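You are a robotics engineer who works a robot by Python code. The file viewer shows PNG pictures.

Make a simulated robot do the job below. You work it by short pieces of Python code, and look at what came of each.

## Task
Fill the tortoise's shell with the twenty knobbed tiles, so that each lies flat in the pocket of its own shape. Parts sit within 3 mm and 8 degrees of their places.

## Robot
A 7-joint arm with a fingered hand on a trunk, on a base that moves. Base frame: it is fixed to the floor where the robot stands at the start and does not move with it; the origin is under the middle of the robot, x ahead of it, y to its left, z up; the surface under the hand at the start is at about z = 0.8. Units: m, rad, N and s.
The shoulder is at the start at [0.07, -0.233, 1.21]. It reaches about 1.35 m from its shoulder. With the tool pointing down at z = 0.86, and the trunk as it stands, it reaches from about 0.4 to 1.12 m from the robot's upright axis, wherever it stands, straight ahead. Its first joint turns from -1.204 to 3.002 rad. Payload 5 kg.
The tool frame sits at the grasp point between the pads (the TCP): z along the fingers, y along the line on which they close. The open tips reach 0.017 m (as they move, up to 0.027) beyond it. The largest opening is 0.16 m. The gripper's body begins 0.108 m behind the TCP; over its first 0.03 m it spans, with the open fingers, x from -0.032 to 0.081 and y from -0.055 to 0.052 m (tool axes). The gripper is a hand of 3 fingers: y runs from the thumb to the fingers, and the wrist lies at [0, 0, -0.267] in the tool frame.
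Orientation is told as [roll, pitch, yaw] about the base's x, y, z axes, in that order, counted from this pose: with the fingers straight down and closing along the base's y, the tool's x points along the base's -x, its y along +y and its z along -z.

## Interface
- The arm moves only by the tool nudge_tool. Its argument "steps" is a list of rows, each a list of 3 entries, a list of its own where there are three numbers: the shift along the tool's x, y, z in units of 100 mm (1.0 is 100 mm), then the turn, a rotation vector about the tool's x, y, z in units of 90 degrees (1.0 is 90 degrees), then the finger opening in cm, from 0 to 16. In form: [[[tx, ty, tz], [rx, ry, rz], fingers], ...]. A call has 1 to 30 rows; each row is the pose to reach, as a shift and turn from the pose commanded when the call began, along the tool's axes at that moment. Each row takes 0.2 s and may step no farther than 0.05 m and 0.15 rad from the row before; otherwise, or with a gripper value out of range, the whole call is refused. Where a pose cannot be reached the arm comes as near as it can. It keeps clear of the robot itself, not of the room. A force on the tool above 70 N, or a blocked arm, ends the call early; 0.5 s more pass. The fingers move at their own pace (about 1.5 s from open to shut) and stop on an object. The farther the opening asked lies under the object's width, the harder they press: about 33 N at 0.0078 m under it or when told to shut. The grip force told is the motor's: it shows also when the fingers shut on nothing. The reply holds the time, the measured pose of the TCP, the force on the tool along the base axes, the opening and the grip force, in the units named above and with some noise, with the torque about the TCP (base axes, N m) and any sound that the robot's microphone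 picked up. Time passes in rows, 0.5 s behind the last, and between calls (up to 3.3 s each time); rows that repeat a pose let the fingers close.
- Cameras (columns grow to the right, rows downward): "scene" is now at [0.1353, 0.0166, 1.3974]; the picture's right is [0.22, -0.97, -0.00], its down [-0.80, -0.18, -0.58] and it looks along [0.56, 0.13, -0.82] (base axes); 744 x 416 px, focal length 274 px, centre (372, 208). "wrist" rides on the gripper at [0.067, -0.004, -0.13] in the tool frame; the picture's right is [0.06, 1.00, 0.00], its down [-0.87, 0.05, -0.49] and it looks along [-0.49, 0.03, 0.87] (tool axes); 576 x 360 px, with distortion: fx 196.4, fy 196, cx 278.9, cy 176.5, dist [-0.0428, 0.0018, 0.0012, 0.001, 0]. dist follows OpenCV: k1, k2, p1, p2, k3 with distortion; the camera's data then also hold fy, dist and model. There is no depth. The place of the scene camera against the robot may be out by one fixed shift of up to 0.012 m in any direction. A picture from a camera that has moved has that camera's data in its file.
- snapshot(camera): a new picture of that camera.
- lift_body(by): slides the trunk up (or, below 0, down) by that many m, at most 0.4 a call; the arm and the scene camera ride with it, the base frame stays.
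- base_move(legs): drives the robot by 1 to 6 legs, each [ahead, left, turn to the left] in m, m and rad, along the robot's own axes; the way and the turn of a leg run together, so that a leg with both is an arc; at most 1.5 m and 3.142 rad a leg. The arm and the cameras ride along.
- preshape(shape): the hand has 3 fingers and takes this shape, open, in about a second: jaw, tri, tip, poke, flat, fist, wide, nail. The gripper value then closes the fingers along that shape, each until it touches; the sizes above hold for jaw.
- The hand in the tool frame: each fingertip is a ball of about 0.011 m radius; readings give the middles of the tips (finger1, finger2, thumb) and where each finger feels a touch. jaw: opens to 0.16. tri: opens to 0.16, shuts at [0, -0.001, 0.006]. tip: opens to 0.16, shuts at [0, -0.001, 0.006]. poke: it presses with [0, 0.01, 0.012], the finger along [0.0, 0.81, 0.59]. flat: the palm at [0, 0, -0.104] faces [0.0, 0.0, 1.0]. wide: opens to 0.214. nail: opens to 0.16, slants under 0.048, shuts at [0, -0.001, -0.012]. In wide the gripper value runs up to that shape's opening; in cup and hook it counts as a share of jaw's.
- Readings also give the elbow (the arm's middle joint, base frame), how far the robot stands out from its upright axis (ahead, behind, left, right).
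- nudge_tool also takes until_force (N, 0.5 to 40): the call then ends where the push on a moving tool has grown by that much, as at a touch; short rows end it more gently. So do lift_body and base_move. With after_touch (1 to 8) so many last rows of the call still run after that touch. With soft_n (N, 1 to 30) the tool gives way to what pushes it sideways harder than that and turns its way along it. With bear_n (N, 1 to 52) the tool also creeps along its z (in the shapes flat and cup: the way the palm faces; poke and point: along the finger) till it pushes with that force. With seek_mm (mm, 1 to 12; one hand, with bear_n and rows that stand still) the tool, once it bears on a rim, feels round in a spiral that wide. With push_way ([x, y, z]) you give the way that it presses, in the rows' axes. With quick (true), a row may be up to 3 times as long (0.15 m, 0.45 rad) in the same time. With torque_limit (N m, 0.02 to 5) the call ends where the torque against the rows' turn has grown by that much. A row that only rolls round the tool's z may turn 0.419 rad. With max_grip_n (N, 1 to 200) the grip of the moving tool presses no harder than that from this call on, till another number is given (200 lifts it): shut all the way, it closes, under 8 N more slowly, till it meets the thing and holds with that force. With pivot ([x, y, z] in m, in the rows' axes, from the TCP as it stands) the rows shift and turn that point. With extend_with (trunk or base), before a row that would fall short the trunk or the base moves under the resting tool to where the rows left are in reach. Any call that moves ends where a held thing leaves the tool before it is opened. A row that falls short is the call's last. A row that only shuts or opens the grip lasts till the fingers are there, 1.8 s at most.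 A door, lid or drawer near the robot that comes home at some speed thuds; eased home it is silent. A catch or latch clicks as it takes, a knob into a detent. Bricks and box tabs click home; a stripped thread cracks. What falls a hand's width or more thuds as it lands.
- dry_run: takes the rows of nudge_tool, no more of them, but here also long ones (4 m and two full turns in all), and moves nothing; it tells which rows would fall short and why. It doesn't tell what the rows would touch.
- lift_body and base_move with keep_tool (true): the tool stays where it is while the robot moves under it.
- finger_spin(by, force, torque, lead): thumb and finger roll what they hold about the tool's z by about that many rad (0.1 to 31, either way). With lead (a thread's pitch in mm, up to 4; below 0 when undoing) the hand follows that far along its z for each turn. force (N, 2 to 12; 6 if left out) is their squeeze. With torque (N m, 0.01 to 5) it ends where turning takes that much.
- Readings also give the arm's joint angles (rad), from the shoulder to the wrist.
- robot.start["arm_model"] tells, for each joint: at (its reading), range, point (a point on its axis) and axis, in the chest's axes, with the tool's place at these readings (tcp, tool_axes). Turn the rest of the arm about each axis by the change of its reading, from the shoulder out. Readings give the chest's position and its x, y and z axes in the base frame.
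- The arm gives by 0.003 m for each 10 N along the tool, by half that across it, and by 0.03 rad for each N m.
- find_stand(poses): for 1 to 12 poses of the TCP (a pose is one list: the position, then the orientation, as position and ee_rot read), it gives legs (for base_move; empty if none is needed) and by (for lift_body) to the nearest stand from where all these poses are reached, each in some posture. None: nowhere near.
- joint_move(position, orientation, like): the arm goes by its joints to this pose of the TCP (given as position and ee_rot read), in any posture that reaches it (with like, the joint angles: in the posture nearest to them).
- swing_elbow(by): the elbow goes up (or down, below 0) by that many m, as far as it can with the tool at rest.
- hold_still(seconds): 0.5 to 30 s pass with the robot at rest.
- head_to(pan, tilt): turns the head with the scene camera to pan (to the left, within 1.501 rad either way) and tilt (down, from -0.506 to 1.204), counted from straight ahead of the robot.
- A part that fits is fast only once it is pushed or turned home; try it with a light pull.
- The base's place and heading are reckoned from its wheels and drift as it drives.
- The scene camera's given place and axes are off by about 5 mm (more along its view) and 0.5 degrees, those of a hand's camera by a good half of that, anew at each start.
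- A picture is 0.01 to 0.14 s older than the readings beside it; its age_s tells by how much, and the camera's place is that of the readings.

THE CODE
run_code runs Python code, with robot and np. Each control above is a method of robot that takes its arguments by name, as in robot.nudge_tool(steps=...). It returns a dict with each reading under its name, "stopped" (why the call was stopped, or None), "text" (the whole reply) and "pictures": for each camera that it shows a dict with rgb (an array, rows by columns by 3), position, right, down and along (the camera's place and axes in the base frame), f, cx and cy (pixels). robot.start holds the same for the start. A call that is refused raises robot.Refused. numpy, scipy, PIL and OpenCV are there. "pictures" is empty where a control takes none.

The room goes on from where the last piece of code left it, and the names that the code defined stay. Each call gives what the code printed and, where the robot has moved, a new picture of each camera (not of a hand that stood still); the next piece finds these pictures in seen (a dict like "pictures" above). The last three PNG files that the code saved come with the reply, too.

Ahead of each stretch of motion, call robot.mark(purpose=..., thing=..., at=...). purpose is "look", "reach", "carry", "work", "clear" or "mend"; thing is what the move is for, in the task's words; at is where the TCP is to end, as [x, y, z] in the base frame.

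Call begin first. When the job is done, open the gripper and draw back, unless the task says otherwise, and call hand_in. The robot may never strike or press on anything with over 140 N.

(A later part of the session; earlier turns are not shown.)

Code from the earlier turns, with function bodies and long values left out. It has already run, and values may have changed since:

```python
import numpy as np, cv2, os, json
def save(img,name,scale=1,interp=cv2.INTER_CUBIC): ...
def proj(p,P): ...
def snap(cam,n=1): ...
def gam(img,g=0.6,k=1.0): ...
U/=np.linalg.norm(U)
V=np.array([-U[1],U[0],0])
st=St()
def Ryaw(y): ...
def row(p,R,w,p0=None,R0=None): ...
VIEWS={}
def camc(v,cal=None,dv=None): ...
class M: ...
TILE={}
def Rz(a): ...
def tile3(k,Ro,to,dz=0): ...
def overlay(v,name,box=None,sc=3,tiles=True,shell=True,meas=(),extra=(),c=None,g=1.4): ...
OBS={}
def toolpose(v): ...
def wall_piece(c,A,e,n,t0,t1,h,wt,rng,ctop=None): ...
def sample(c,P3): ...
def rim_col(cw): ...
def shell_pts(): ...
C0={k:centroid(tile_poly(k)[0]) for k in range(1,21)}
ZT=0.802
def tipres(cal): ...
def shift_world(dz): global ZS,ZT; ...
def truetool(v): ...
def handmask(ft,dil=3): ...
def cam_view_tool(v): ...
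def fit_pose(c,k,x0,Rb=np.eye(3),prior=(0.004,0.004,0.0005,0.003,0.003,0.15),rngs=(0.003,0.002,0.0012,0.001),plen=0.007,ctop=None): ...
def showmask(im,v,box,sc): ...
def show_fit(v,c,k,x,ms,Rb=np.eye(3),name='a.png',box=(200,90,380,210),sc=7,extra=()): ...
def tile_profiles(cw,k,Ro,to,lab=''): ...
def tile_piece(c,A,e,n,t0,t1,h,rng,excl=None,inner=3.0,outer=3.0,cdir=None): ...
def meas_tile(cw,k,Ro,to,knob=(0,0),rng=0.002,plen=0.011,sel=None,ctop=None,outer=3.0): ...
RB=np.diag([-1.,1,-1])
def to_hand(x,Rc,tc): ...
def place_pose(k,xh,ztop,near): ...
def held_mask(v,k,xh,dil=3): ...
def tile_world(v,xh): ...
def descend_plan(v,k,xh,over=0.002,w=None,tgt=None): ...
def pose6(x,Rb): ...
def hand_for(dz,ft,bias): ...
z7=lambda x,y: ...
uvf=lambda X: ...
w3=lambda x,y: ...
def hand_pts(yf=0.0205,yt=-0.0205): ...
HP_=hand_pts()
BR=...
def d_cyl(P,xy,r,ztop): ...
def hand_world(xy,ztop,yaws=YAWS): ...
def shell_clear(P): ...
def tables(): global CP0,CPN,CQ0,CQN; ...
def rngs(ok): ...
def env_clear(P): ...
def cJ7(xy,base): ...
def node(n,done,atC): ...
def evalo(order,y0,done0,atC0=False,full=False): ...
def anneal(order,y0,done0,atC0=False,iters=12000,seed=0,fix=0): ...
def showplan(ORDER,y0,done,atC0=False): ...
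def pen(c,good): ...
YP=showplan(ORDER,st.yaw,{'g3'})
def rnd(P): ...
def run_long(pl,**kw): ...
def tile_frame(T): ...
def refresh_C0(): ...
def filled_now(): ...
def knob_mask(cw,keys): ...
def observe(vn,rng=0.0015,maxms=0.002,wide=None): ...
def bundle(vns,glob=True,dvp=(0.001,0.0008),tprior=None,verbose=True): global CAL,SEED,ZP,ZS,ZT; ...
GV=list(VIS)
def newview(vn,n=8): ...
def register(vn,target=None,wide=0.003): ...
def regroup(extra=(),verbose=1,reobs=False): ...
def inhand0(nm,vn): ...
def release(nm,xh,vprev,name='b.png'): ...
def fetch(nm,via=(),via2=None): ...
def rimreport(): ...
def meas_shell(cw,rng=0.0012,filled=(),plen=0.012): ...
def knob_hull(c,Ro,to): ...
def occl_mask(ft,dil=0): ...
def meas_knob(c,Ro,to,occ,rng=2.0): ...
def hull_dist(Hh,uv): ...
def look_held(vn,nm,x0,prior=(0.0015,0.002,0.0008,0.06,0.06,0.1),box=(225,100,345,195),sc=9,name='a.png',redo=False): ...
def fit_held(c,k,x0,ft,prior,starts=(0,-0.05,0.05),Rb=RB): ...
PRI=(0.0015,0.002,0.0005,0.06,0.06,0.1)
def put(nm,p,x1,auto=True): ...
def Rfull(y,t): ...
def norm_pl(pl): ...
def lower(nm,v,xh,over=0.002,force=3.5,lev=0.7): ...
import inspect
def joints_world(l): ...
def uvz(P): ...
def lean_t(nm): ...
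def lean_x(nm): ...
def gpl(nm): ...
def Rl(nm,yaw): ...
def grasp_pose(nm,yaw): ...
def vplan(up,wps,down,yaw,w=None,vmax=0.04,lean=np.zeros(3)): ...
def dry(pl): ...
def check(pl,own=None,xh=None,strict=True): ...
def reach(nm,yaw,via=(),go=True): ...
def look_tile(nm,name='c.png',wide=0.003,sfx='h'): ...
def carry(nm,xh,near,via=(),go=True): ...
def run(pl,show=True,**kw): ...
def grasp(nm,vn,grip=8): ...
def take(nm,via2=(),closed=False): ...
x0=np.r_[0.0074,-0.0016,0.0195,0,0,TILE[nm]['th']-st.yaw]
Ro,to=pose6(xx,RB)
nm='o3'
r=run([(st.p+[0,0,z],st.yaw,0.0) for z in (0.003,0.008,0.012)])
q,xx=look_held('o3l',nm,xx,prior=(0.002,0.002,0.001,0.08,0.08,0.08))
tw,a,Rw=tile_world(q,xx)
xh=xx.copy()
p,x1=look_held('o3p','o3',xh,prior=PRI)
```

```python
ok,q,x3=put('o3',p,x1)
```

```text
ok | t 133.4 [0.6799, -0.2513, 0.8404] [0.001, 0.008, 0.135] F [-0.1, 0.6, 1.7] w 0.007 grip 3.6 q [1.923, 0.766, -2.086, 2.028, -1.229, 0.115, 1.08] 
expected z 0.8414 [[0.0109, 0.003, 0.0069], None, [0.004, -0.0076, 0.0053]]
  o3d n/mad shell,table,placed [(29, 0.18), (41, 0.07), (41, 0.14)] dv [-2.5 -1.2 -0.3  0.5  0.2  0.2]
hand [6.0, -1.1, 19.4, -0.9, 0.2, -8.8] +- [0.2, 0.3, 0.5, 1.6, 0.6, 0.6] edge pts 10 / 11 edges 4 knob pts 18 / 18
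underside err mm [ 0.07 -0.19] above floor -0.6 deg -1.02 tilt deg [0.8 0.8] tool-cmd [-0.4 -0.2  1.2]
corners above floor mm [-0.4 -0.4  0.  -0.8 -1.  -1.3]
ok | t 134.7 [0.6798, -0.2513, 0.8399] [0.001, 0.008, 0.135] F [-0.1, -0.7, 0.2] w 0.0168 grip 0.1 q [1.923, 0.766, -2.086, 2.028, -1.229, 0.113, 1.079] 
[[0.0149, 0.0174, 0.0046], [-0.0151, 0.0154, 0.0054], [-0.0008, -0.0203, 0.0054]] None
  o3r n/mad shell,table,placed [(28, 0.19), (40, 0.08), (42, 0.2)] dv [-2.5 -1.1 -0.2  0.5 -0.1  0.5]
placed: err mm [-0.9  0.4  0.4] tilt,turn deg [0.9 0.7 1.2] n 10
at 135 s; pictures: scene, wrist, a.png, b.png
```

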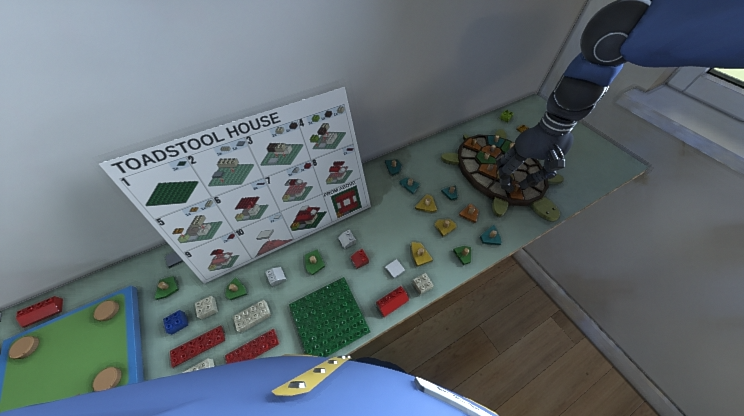

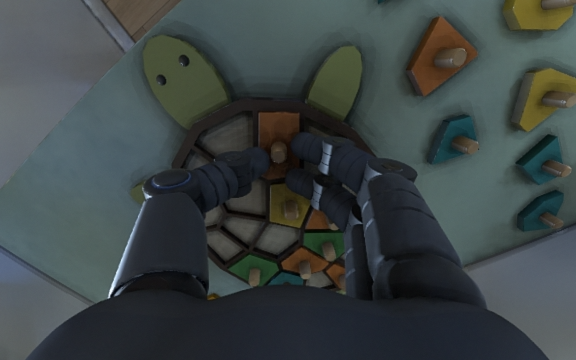

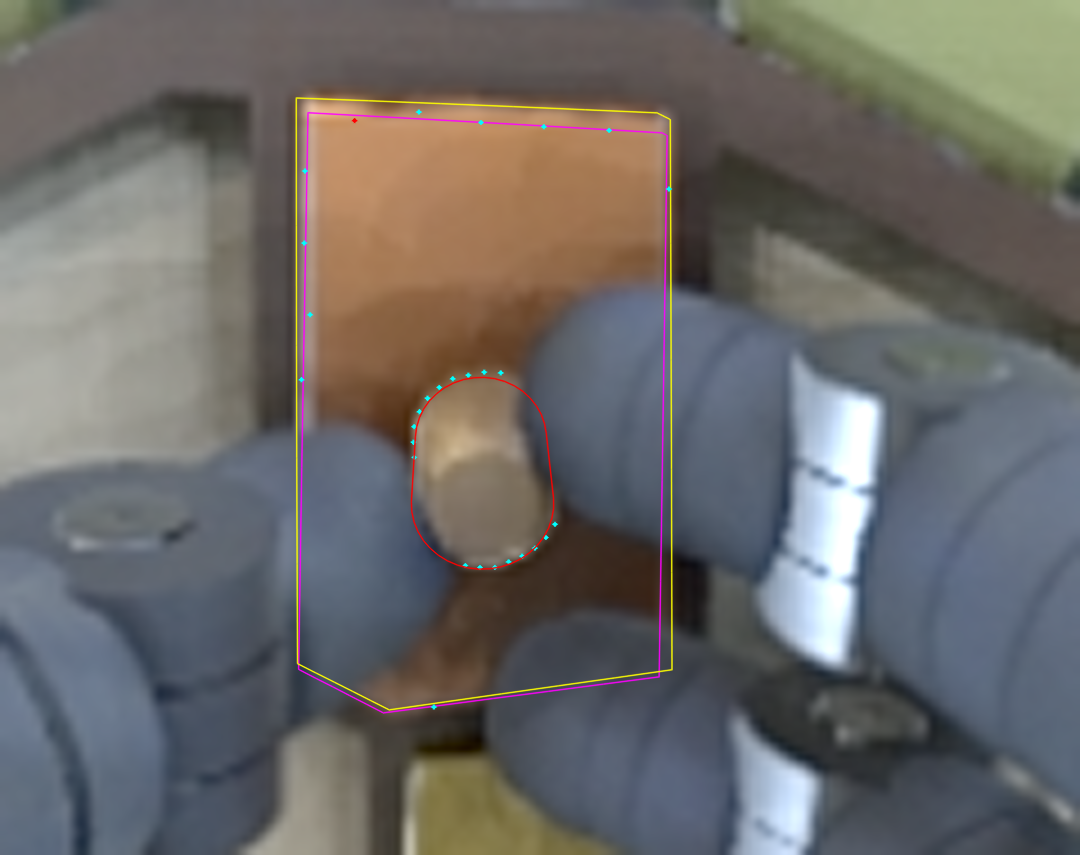

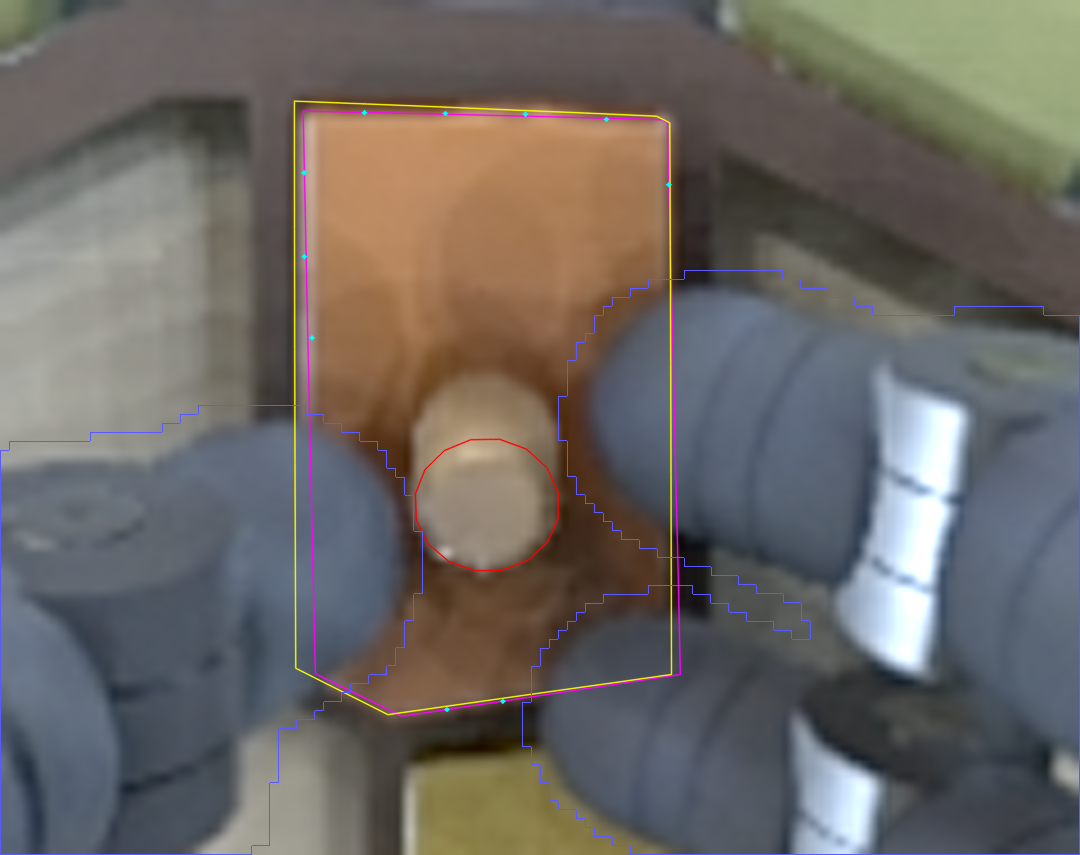

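```python
p,x1=fetch('t2')
```

```text
clearance: room 64.8 mm at row 12, wrist 71.2 at 11, knobs 18.3 mm at (0, 'y4')
ok | t 137.7 [0.646, 0.0219, 0.854] [0.003, 0.007, 0.262] F [-0.4, 0.4, 0.1] w 0.0187 grip 0.2 q [1.873, 0.318, -1.946, 1.981, -1.206, 0.157, 1.372] 
  t2h n/mad shell,table,placed [(16, 0.16), (45, 0.07), (29, 0.1)] dv [-1.9 -0.9  0.5  0.6  0.9  1. ]
way to the grasp [  0.5  -0.3 -25.5] tool-cmd [-0.4  0.2 -0.5] n 10 edges 4 rms 0.11 z sd 0.18
grasp shift [  0.5  -0.3 -25.6]
ok | t 139.9 [0.6471, 0.021, 0.8285] [0.005, 0.007, 0.262] F [0.4, -0.2, -0.2] w 0.0043 grip 5.9 q [1.838, 0.314, -1.962, 1.97, -1.194, 0.12, 1.363] 
[[0.0151, 0.0134, 0.006], [-0.0154, 0.0088, 0.0061], [0.0008, -0.0166, 0.0052]] [[0.011, 0.0061, 0.0067], None, [0.0034, -0.0113, 0.0109]]
grip 8.1 [0.21, 0.51, -0.19] [[0.016, 0.0139, 0.007], [-0.0151, 0.006, 0.0035], [-0.0008, -0.012, 0.0042]] [[0.0111, 0.0072, 0.0062], None, [0.003, -0.0046, 0.006]]
gripped [7.2, 2.0, 20.2, -0.2, 0.3, -174.6] turned 4.2
clearance: room 64.7 mm at row 1, wrist 71.2 at 0, knobs 22.8 mm at (24, 'g3')
ok | t 145.8 [0.7988, -0.2896, 0.8523] [0.005, -0.005, 3.012] F [-0.6, 0.3, -0.2] w 0.0034 grip 8.5 q [1.99, 0.663, -2.229, 1.731, -1.143, 0.258, -1.997] 
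[[0.0153, 0.014, 0.0064], [-0.0151, 0.006, 0.0035], [-0.0008, -0.012, 0.0042]] [[0.011, 0.007, 0.0064], None, [0.0047, -0.0035, 0.0057]]
  t2p n/mad shell,table,placed [(37, 0.25), None, (63, 0.13)] dv [-1.4  0.1 -0.4 -1.2 -0.4 -0.3]
hand [7.2, 2.1, 19.8, -1.5, 1.0, -173.8] +- [0.3, 0.3, 0.5, 1.6, 1.4, 0.5] edge pts 9 / 9 edges 3 knob pts 18 / 18
underside err mm [0.46 2.62] above floor 9.2 deg -1.21 tilt deg [-1. -1.] tool-cmd [ 0.6  1.9 -0.9]
at 146 s; pictures: scene, wrist, c.png, a.png
```

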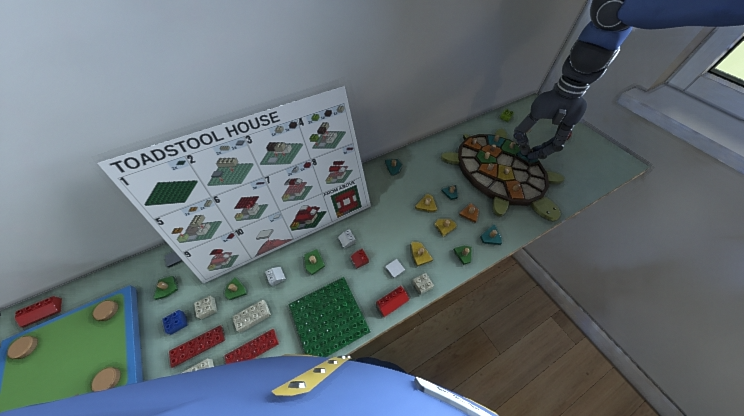

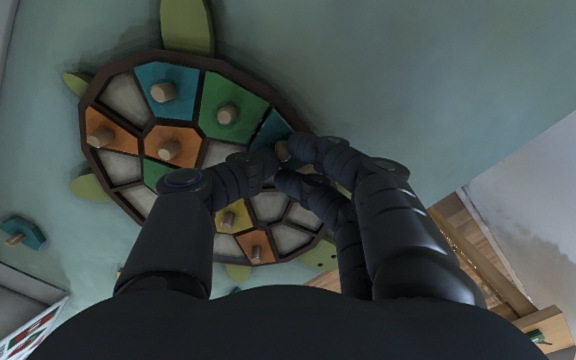

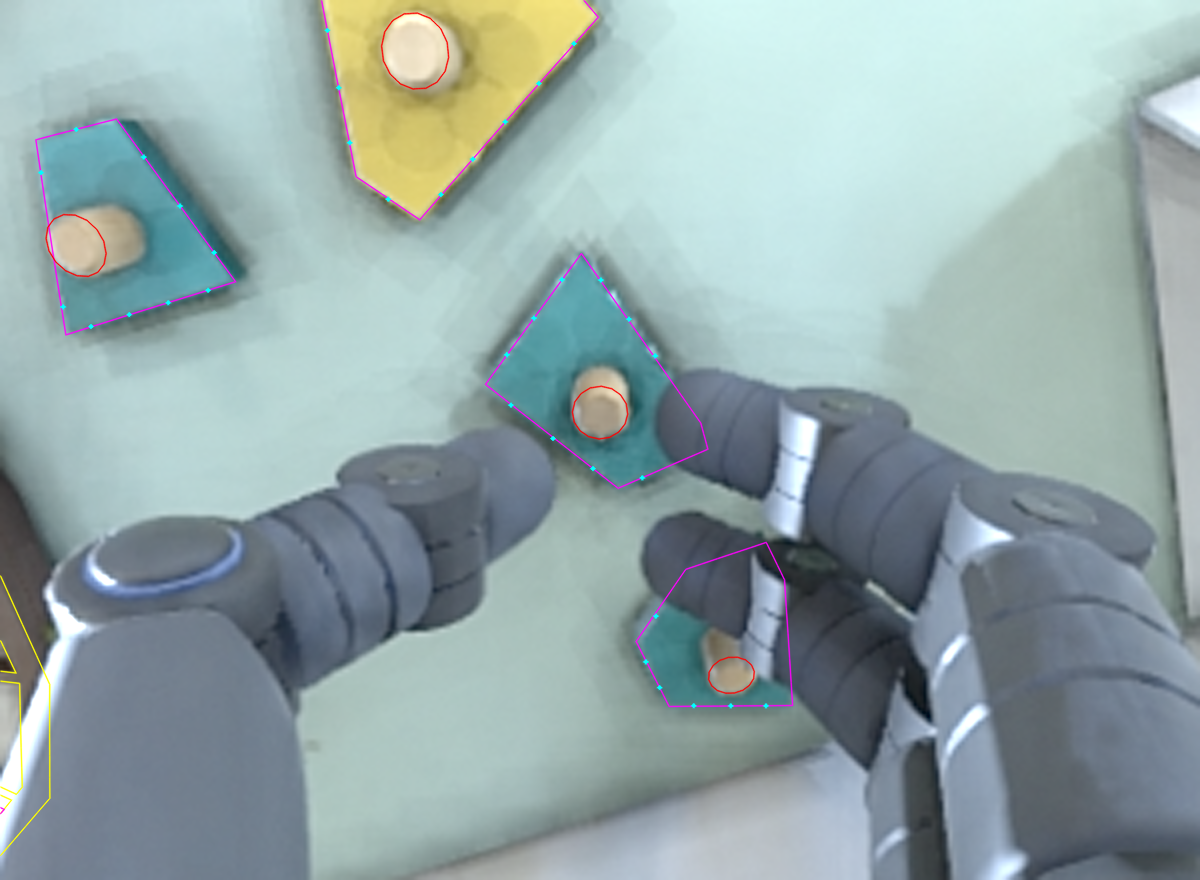

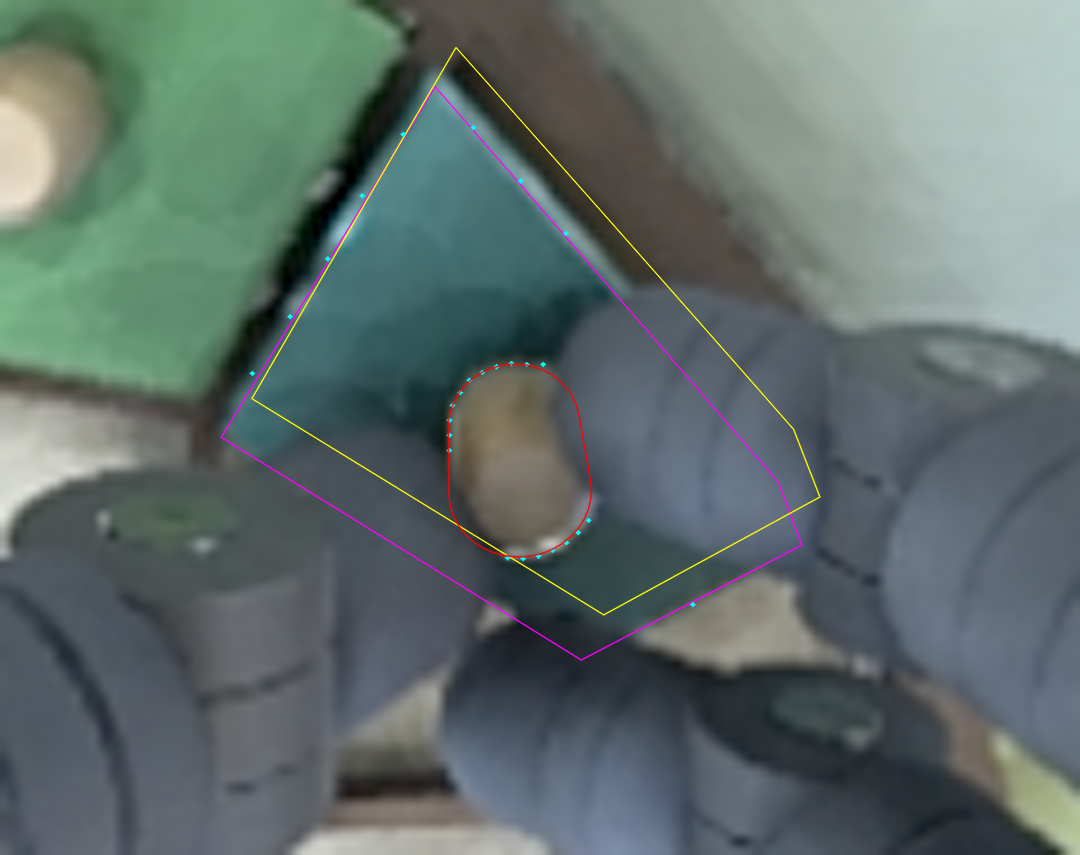

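```python
ok,q,x3=put('t2',p,x1)
```

```text
stopped in row 9: the force on the tool  | t 148.7 [0.7967, -0.2941, 0.842] [0.001, -0.007, 3.032] F [0.4, 0.0, 1.8] w 0.0024 grip 7.7 q [1.97, 0.674, -2.213, 1.726, -1.15, 0.246, -2.028] 
expected z 0.8419 [[0.0108, 0.0065, 0.0061], None, [0.0052, -0.0067, 0.0079]]
  t2d n/mad shell,table,placed [(40, 0.28), None, (62, 0.1)] dv [-1.6  0.5  0.8 -0.9 -0.9 -0.1]
hand [7.4, 1.5, 19.5, 0.7, 0.8, -173.8] +- [0.3, 0.3, 0.5, 1.6, 1.5, 0.5] edge pts 9 / 9 edges 3 knob pts 17 / 17
underside err mm [0.15 0.22] above floor -0.2 deg 0.02 tilt deg [-0.4  1. ] tool-cmd [ 0.3  1.9 -0.4]
corners above floor mm [ 0.2  0.2 -0.  -0.6 -0.3]
ok | t 150.2 [0.7967, -0.2942, 0.8416] [0.003, -0.007, 3.032] F [-0.7, 1.2, -0.2] w 0.022 grip 8.3 q [1.97, 0.672, -2.215, 1.726, -1.15, 0.246, -2.028] 
[[0.0153, 0.0181, 0.0057], [-0.0147, 0.0183, 0.0051], [-0.0002, -0.0224, 0.0044]] None
  t2r n/mad shell,table,placed [(41, 0.22), None, (60, 0.08)] dv [-1.2  0.8  2.  -0.6 -1.1 -0.2]
placed: err mm [0.4 0.1 0.3] tilt,turn deg [ 1.  -0.1  0.2] n 10
at 150 s; pictures: scene, wrist, a.png, b.png
```

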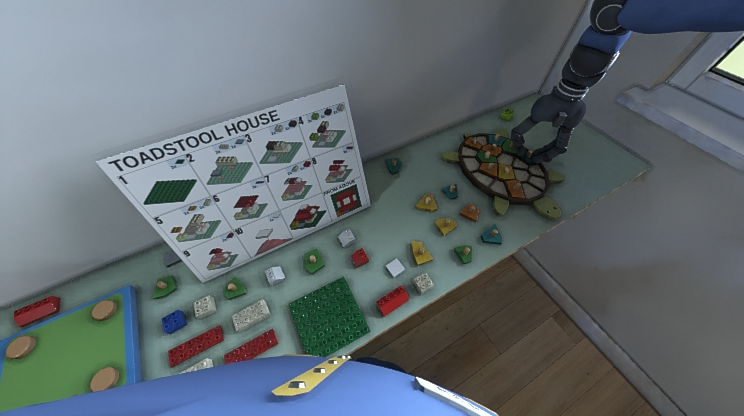

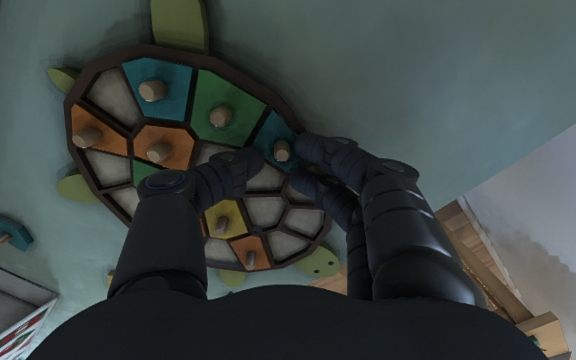

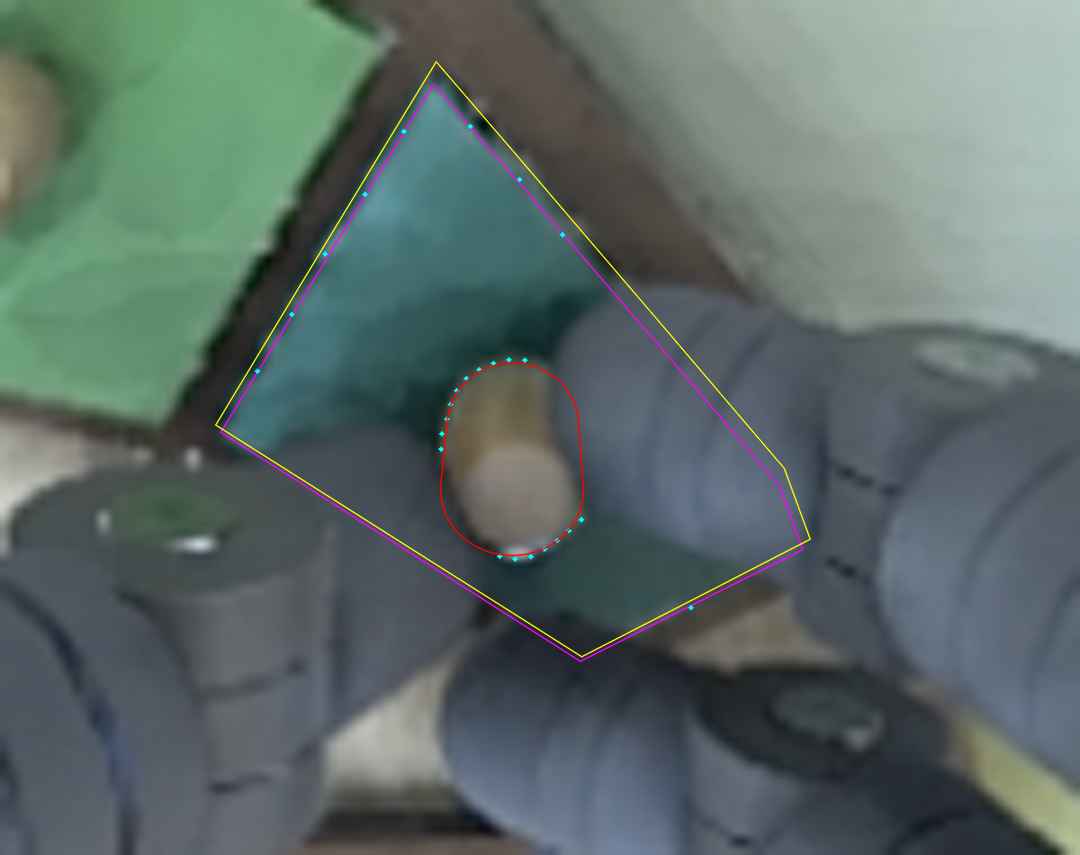

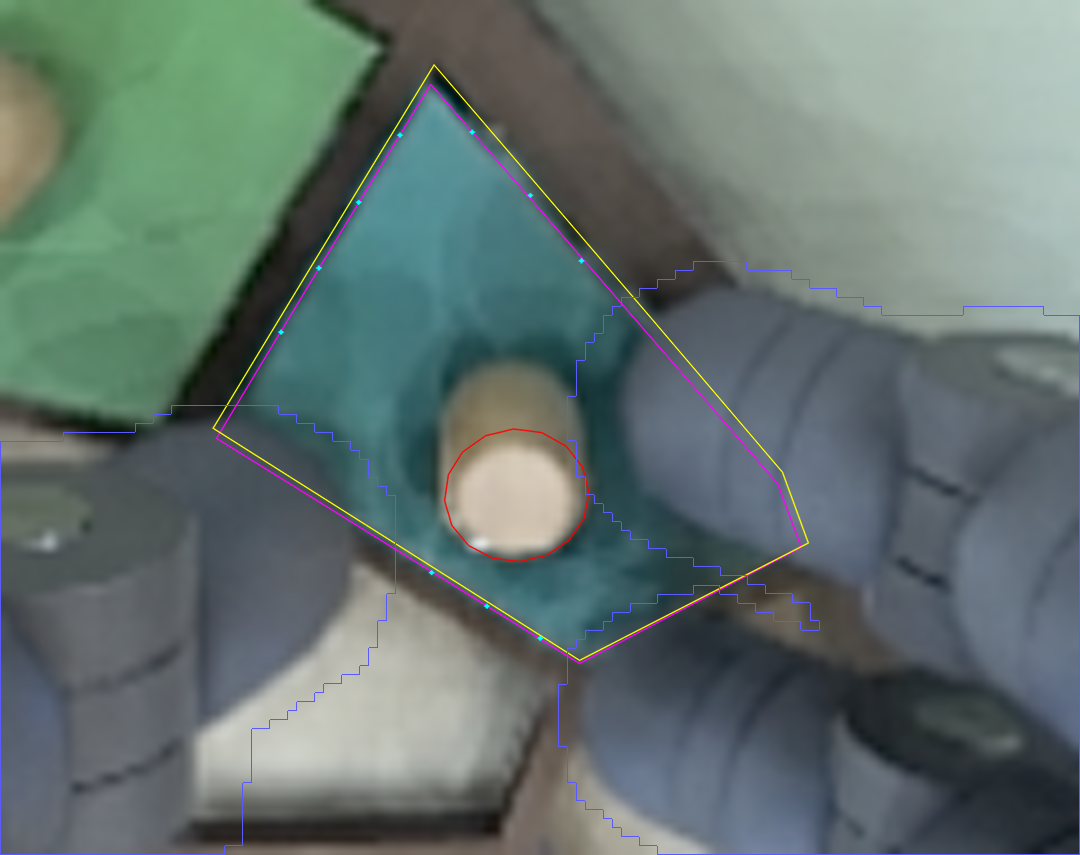

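```python
def dry_at(B,poses,txt=False):
    "poses as if the base stood at B=(x,y,heading)"
    rows=[]
    for p,y,t in poses:
        p2=np.r_[(Rz(-B[2])@np.r_[p[:2]-B[:2],0])[:2],p[2]];rows.append(row(p2,Rz(-B[2])@Rfull(y,t),1.8,st.p,Rfull(st.yaw,st.tilt)))
    r=robot.dry_run(steps=rows);return r
Z3=np.zeros(3)
def legs(nm,yaw):
    G=grasp_pose(nm,yaw);m=np.r_[(max(G[:2]@U[:2],-0.3))*U[:2]+0.33*V[:2],0.9]
    return [(np.r_[0.62,-0.1,0.9],(yaw+st.yaw)/2,Z3),(m,yaw,Z3),(G+[0,0,0.06],yaw,Z3),(G,yaw,Z3)]
r=dry_at(np.zeros(3),legs('g6',YP['g6'][0]));print(r['text']);print(r.keys())
for nm in ['g4','g5']:
    print(nm,dry_at(np.zeros(3),legs(nm,YP[nm][0]))['text'])
print(BR)
```

```text
would fall short: row 2, 3, 4 (row 2: joint 2 at its end (1 is at the shoulder); short by 0.156 m and 0.105 rad; no clear posture reaches the last pose from here; it does with the base -0.141 m ahead and 0.141 to the left; it does with the tool turned by [0.471, 0.227, 0.0] rad about the base axes; with extend_with the robot looks for a place from which the rows are in reach)
fingertips at the last pose, as now bent (base frame): [[0.216, 0.48, 0.826], [0.203, 0.507, 0.827], [0.247, 0.511, 0.827]]
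dict_keys(['stopped', 'text', 'would fall short', 'fingertips at the last pose, as now bent (base frame)', 'pictures'])
g4 every row is in reach
fingertips at the last pose, as now bent (base frame): [[0.36, 0.178, 0.825], [0.332, 0.191, 0.827], [0.363, 0.222, 0.827]]
g5 would fall short: row 2, 3, 4 (row 2: joint 2 at its end (1 is at the shoulder); short by 0.025 m and 0.0 rad; the last pose is in reach with the trunk moved by -0.2 m; with extend_with the robot looks for a place from which the rows are in reach)
fingertips at the last pose, as now bent (base frame): [[0.266, 0.326, 0.826], [0.236, 0.326, 0.827], [0.251, 0.367, 0.828]]
[(0.995, -0.25, 0.023), (1.055, -0.4, 0.023), (0.95, -0.423, 0.023), (0.432, 0.142, 0.023), (0.388, 0.1, 0.023), (0.362, -0.048, 0.023), (0.305, 0.27, 0.023), (0.21, 0.38, 0.023), (0.172, 0.425, 0.023), (0.228, 0.265, 0.023), (0.205, 0.29, 0.023), (0.16, 0.575, 0.03), (0.195, 0.56, 0.018), (0.16, 0.525, 0.018)]
at 150 s; pictures: scene, wrist
```

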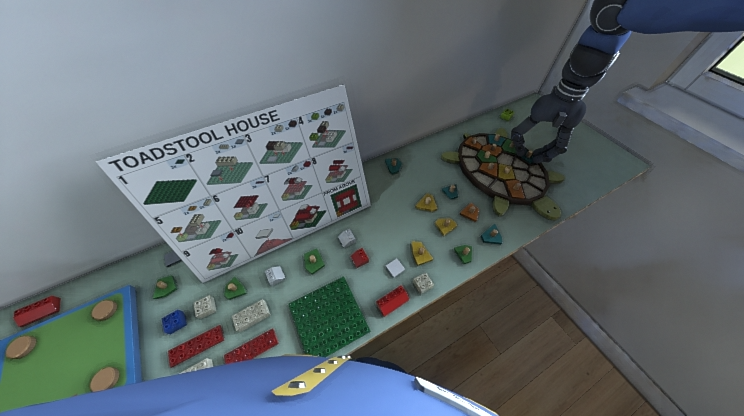

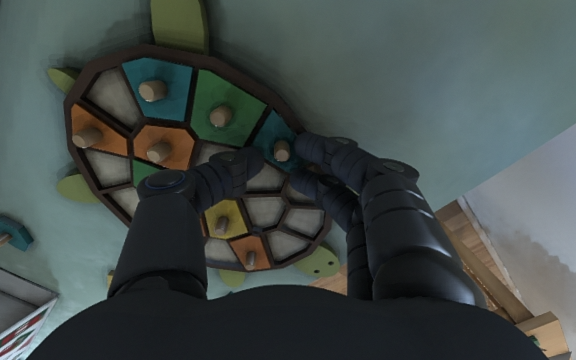

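```python
def poster_d(P):
    u=P@U;v_=P@V;z=P[...,2];a=np.array([0.1024,0.288]);a/=np.linalg.norm(a);s=(v_-0.474)*a[0]+(z-0.8)*a[1];n=(v_-0.474)*a[1]-(z-0.8)*a[0]
    return np.sqrt(np.maximum(np.maximum(-0.14-u,u-0.283),0)**2+np.maximum(np.maximum(-s,s-0.305),0)**2+np.maximum(np.maximum(-n,n-0.008),0)**2)
def brick_d(P): return np.min([d_cyl(P,np.array([x_,y_]),r_,0.825) for x_,y_,r_ in BR],0)
for nm in ['g4','g5','g6']:
    print(nm,'turn to place',round(np.degrees((-TILE[nm]['th']+np.pi)%(2*np.pi)-np.pi)))
    o=[]
    for yd in range(-60,200,15):
        y=np.radians(yd);P=HP_[:,:3]@Ryaw(y).T+grasp_pose(nm,y);o.append('%d:%d/%d'%(yd,(poster_d(P)-HP_[:,3]).min()*1000,(brick_d(P)-HP_[:,3]).min()*1000))
    print(' '.join(o))
for s_,h in [(0.17,0),(0.2,0),(0.24,0),(0.28,0),(0.1,0.2),(0.15,0.15),(0.2,0.1),(0.2,0.2),(0,0.5)]:
    B=np.r_[-s_*U[:2],h];res=[]
    for nm,y in [('g6',1.2),('g6',2.0),('g5',0.8)]:
        t=dry_at(B,legs(nm,y))['text'];res.append('ok' if 'every row' in t else t[18:110])
    t=dry_at(B,[(np.r_[C0[k],z],y,Z3) for k,y in [(5,2.0),(15,1.5),(1,-0.9),(12,1)] for z in (0.89,0.84)])['text'];res.append('ok' if 'every row' in t else t[18:110])
    print(s_,h,res)
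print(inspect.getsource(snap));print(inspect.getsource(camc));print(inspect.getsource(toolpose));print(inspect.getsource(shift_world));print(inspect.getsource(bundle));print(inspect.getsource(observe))
```

```text
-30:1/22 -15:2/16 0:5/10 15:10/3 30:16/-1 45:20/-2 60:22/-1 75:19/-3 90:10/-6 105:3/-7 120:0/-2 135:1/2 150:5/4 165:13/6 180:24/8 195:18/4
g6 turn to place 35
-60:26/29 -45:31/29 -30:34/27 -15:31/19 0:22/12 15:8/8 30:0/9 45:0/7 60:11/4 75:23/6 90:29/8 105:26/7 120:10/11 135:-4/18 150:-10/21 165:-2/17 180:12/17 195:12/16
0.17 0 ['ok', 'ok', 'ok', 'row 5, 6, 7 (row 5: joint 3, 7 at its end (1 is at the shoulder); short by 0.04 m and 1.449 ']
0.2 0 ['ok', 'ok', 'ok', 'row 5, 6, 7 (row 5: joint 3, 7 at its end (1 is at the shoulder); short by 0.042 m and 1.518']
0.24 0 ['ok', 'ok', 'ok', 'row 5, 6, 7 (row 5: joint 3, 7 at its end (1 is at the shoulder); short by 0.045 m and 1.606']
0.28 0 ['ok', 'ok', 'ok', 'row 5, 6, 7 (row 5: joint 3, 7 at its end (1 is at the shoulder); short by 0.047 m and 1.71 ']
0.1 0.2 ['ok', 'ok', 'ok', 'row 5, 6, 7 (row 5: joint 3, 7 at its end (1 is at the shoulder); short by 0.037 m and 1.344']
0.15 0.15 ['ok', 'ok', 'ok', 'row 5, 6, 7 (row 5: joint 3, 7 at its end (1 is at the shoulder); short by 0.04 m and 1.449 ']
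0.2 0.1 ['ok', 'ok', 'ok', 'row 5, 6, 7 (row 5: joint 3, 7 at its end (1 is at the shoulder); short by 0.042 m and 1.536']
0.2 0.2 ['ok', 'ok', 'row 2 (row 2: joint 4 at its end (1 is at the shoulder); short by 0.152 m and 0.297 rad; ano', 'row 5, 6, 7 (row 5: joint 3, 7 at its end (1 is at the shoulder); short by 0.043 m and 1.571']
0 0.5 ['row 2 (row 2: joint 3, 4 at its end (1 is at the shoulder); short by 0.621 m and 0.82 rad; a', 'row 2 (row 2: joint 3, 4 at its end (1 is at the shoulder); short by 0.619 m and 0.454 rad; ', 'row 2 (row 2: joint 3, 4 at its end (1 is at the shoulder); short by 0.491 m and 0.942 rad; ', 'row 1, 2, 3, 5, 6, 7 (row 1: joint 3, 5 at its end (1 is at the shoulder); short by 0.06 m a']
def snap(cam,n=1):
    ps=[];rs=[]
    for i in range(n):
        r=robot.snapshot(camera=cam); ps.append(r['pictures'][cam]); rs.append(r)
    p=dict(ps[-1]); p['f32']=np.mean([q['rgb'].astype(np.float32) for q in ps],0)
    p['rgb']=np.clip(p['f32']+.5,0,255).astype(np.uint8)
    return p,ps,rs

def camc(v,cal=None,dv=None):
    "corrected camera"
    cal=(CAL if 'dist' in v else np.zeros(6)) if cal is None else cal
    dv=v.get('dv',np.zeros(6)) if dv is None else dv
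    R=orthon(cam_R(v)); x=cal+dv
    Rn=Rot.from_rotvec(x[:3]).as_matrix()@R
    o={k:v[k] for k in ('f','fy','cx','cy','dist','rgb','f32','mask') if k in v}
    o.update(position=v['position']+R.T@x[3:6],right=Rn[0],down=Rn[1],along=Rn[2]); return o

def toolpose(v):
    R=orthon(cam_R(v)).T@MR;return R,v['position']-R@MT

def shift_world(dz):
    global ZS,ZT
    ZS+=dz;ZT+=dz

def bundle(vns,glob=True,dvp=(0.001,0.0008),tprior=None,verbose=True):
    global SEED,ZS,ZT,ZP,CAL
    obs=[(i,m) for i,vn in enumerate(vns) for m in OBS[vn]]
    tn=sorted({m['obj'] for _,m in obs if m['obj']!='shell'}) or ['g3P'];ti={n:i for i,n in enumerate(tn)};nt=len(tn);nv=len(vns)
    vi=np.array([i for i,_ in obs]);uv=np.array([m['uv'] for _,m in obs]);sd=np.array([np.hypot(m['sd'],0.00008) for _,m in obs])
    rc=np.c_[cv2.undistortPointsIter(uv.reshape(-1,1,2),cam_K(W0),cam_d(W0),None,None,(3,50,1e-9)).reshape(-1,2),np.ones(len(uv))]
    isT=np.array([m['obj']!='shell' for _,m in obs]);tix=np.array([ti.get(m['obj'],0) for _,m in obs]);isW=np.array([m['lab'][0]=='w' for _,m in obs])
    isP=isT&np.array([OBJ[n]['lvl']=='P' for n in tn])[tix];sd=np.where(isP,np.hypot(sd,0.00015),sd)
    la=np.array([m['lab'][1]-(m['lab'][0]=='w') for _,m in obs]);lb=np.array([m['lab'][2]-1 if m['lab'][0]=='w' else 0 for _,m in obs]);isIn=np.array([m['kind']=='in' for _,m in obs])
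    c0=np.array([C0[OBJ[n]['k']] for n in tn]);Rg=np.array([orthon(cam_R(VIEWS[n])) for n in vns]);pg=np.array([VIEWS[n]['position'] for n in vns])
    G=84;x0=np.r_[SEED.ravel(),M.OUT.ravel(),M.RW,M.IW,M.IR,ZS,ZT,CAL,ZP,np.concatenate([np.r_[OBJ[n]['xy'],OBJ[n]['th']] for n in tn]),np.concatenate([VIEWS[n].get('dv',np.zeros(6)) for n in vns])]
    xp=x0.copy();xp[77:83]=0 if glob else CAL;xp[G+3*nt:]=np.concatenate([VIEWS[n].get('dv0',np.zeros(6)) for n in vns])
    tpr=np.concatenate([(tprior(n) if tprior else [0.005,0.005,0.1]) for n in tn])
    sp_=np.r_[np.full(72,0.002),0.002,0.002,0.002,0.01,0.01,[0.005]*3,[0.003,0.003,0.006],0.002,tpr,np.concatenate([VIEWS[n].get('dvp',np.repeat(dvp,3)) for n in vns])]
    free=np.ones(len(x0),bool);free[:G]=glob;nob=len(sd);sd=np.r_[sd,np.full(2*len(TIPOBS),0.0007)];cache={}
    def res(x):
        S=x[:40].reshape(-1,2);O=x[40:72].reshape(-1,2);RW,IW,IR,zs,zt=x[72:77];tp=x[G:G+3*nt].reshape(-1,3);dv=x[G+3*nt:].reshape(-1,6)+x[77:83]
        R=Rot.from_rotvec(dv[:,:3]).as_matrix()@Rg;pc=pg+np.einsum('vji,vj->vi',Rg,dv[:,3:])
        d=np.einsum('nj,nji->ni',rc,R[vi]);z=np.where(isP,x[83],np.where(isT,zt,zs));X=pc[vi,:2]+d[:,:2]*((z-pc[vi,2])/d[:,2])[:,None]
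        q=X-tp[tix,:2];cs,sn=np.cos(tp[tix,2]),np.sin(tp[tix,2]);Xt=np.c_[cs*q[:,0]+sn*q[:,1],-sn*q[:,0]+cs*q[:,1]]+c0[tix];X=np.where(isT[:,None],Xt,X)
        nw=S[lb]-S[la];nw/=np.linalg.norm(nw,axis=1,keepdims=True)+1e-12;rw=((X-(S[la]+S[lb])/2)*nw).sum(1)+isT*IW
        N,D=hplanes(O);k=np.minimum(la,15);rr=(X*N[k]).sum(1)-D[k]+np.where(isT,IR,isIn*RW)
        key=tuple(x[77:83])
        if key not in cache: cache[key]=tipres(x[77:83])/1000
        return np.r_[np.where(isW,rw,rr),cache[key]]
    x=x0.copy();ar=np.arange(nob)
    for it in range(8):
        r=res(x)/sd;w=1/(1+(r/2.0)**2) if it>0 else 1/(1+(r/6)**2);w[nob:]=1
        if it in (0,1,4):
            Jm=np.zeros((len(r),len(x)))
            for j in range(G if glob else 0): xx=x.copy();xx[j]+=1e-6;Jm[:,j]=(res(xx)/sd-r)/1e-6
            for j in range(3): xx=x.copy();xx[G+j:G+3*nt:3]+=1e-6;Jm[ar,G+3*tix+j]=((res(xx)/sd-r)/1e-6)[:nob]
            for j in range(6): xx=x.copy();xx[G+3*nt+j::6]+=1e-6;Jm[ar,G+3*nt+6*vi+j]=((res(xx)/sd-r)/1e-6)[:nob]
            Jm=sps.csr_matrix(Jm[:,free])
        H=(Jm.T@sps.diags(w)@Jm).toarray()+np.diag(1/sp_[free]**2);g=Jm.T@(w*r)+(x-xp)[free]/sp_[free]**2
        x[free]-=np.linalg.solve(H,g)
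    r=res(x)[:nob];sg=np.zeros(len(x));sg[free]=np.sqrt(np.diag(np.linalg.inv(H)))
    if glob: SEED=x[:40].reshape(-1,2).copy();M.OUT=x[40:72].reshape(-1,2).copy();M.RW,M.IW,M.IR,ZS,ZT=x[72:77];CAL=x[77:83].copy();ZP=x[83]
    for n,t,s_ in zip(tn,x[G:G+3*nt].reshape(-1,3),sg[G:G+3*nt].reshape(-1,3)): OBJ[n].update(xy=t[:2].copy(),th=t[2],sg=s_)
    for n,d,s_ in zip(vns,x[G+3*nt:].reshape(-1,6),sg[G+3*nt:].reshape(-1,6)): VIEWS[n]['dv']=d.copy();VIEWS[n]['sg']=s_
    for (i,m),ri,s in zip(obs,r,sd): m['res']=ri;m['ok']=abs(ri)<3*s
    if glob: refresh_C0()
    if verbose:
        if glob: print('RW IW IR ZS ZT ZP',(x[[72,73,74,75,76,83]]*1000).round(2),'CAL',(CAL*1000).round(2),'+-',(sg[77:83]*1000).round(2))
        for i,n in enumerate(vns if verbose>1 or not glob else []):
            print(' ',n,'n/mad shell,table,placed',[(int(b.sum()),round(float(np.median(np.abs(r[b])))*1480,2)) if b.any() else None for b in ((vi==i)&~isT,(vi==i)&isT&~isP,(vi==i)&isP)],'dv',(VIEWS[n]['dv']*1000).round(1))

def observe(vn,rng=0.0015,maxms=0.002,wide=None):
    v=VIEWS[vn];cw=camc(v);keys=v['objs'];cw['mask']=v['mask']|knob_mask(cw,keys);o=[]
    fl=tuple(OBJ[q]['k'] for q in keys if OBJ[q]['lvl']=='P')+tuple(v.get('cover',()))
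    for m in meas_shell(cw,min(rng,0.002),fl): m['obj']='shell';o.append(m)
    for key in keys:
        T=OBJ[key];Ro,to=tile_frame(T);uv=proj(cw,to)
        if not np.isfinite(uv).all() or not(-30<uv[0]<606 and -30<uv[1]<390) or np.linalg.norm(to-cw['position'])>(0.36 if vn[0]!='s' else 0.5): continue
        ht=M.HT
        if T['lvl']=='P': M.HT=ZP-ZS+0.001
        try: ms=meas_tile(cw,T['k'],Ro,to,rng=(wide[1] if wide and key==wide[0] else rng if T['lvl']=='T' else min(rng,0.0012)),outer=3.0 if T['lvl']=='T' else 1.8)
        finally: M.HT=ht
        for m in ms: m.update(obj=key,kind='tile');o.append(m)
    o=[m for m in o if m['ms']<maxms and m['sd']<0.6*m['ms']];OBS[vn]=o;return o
at 150 s; pictures: scene, wrist
```

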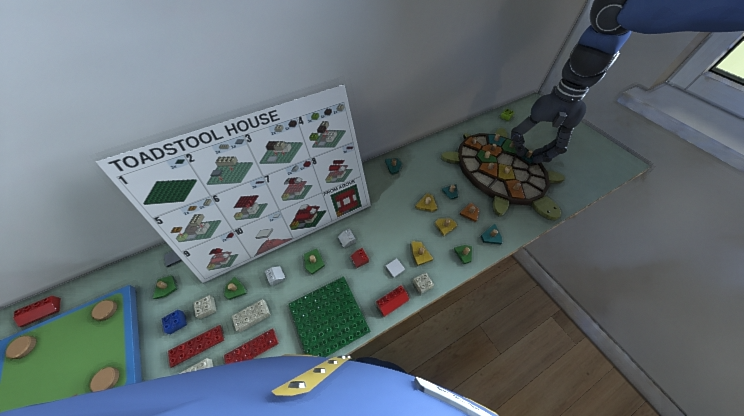

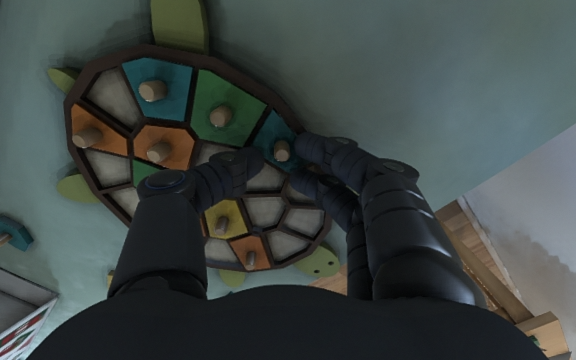

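```python
def envdraw(v,box,sc,name,g=1.6):
    c=camc(v);im=cv2.resize(gam(v['rgb'],1/g if False else g)[box[1]:box[3],box[0]:box[2]],None,fx=sc,fy=sc,interpolation=cv2.INTER_CUBIC) if False else None
    ex=[]
    for x_,y_,r_ in BR:
        t=np.linspace(0,2*np.pi,25)[:-1];ex.append((np.c_[x_+r_*np.cos(t),y_+r_*np.sin(t),np.full(24,0.82)],(255,0,0)))
    Pp=np.array([np.r_[u*U[:2]+v_*V[:2],z] for u,v_,z in [(-0.14,0.474,0.8),(0.283,0.474,0.8),(0.283,0.5764,1.088),(-0.14,0.5764,1.088)]])
    Pd=np.concatenate([np.linspace(Pp[i],Pp[(i+1)%4],30) for i in range(4)]);d=(Pd-c['position'])@c['along'];Pd=Pd[d>0.06]
    uv=proj(c,Pd);im=overlay(v,None,box,sc,False,True,extra=[e for e in ex if ((e[0]-c['position'])@c['along']).min()>0.05],g=g)
    for a in uv:
        if np.isfinite(a).all() and abs(a).max()<2000: cv2.circle(im,tuple(np.round((a-box[:2]+.5)*sc-.5).astype(int).tolist()),2,(0,255,255),-1)
    save(im,name)
envdraw(VIEWS['o3h'],(280,20,576,300),4,'a.png')
envdraw(VIEWS['s2'],(90,190,400,370),4,'b.png')
print({n:(VIEWS[n]['position'],VIEWS[n].get('dv')) for n in ('s0','s1','s2')});print(GV)
```

```text
{'s0': (array([0.4879, 0.1886, 1.2626]), None), 's1': (array([ 0.4778, -0.0566,  1.1108]), array([-0.00028558, -0.00030869,  0.00053027, -0.00014546,  0.00022768,  0.00020717])), 's2': (array([ 0.6767, -0.2407,  1.0313]), array([0.00170872, 0.00086603, 0.00131542, 0.00020668, 0.00036729, 0.00004177]))}
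['s1', 's2', 'g3h', 'g3t', 'g3p', 'g3d', 't5h', 't5p2', 't5r', 'o1h', 'o1p', 'o1r']
at 150 s; pictures: a.png, b.png
```

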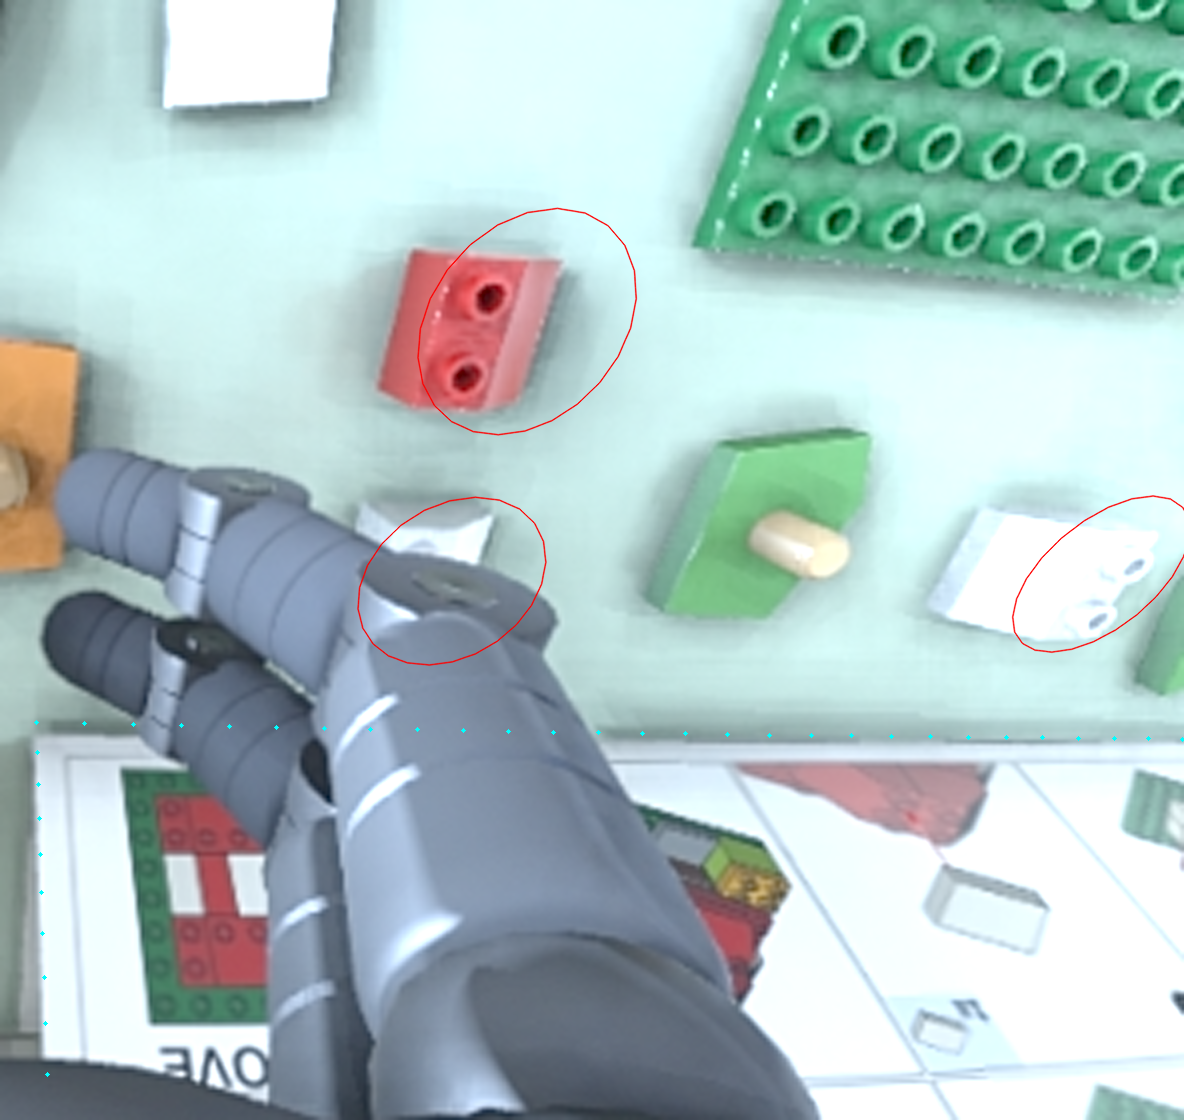

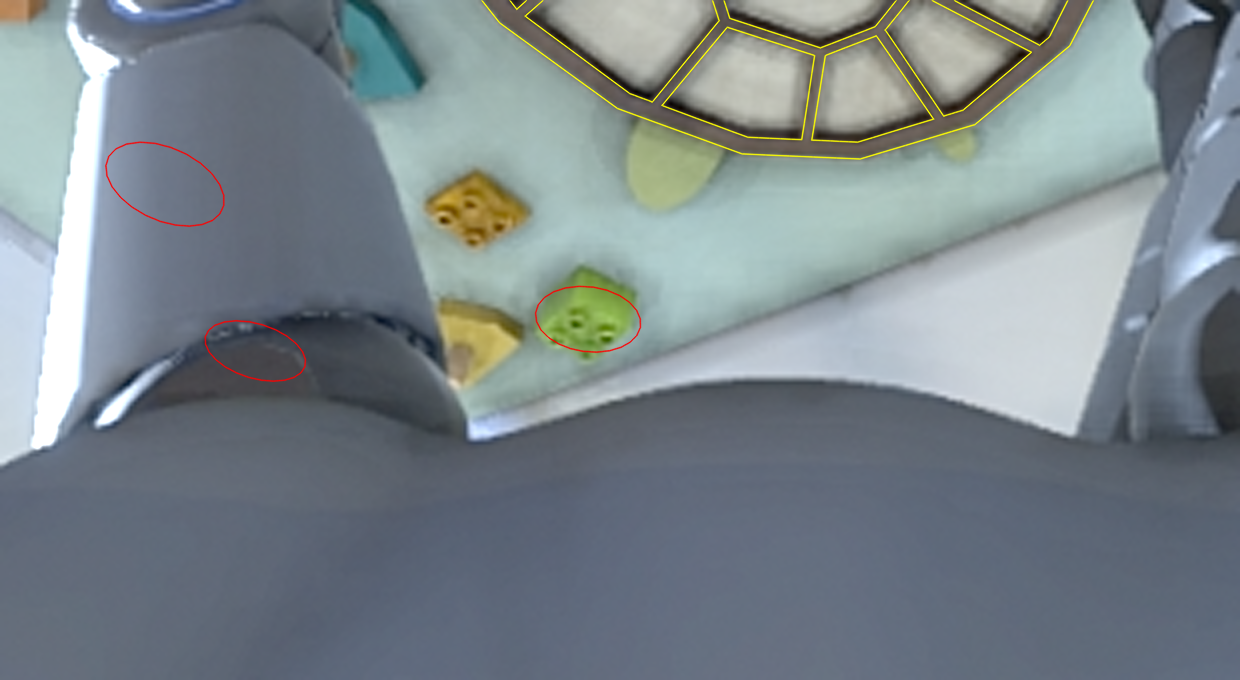

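```python
old={n:(TILE[n]['xy'].copy(),TILE[n]['th']) for n in ('g4','g5','g6')}
for vn in ('o3h','o3i'):
    for rng in (0.004,0.002,0.0012):
        observe(vn,0.0013,0.003,wide=('g4',rng));bundle([vn],glob=False,tprior=lambda n:[0.005,0.005,0.1] if n=='g4' else [0.0001,0.0001,0.003],verbose=False)
    ms=[m for m in OBS[vn] if m['obj']=='g4'];print(vn,TILE['g4']['xy'],TILE['g4']['th'],len(ms),np.std([m['res'] for m in ms]),TILE['g4']['sg'])
print(old)
overlay(VIEWS['o3i'],'a.png',(440,110,576,220),8,True,False,meas=OBS['o3i'],g=1.2)
sA,_,_=snap('scene',10);print(sA['position'],sA.keys())
overlay(sA,'b.png',(130,110,580,320),3,True,True,g=1.3)
```

```text
o3h [0.36249717 0.2003144 ] 0.9768132305375525 10 0.00014932244938638698 [0.00023298 0.00031404 0.00706922]
o3i [0.36268057 0.19941859] 0.985005476005881 11 6.428771698768137e-05 [0.00022371 0.00030227 0.00607913]
{'g4': (array([0.36209276, 0.20006684]), np.float64(0.9798199257502069)), 'g5': (array([0.26106412, 0.34704771]), np.float64(0.7330382858376184)), 'g6': (array([0.2312873 , 0.49722661]), np.float64(-0.6108652381980153))}
[0.1361 0.0125 1.3964] dict_keys(['position', 'right', 'down', 'along', 'f', 'cx', 'cy', 'age_s', 'rgb', 'f32'])
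at 150 s; pictures: a.png, b.png
```

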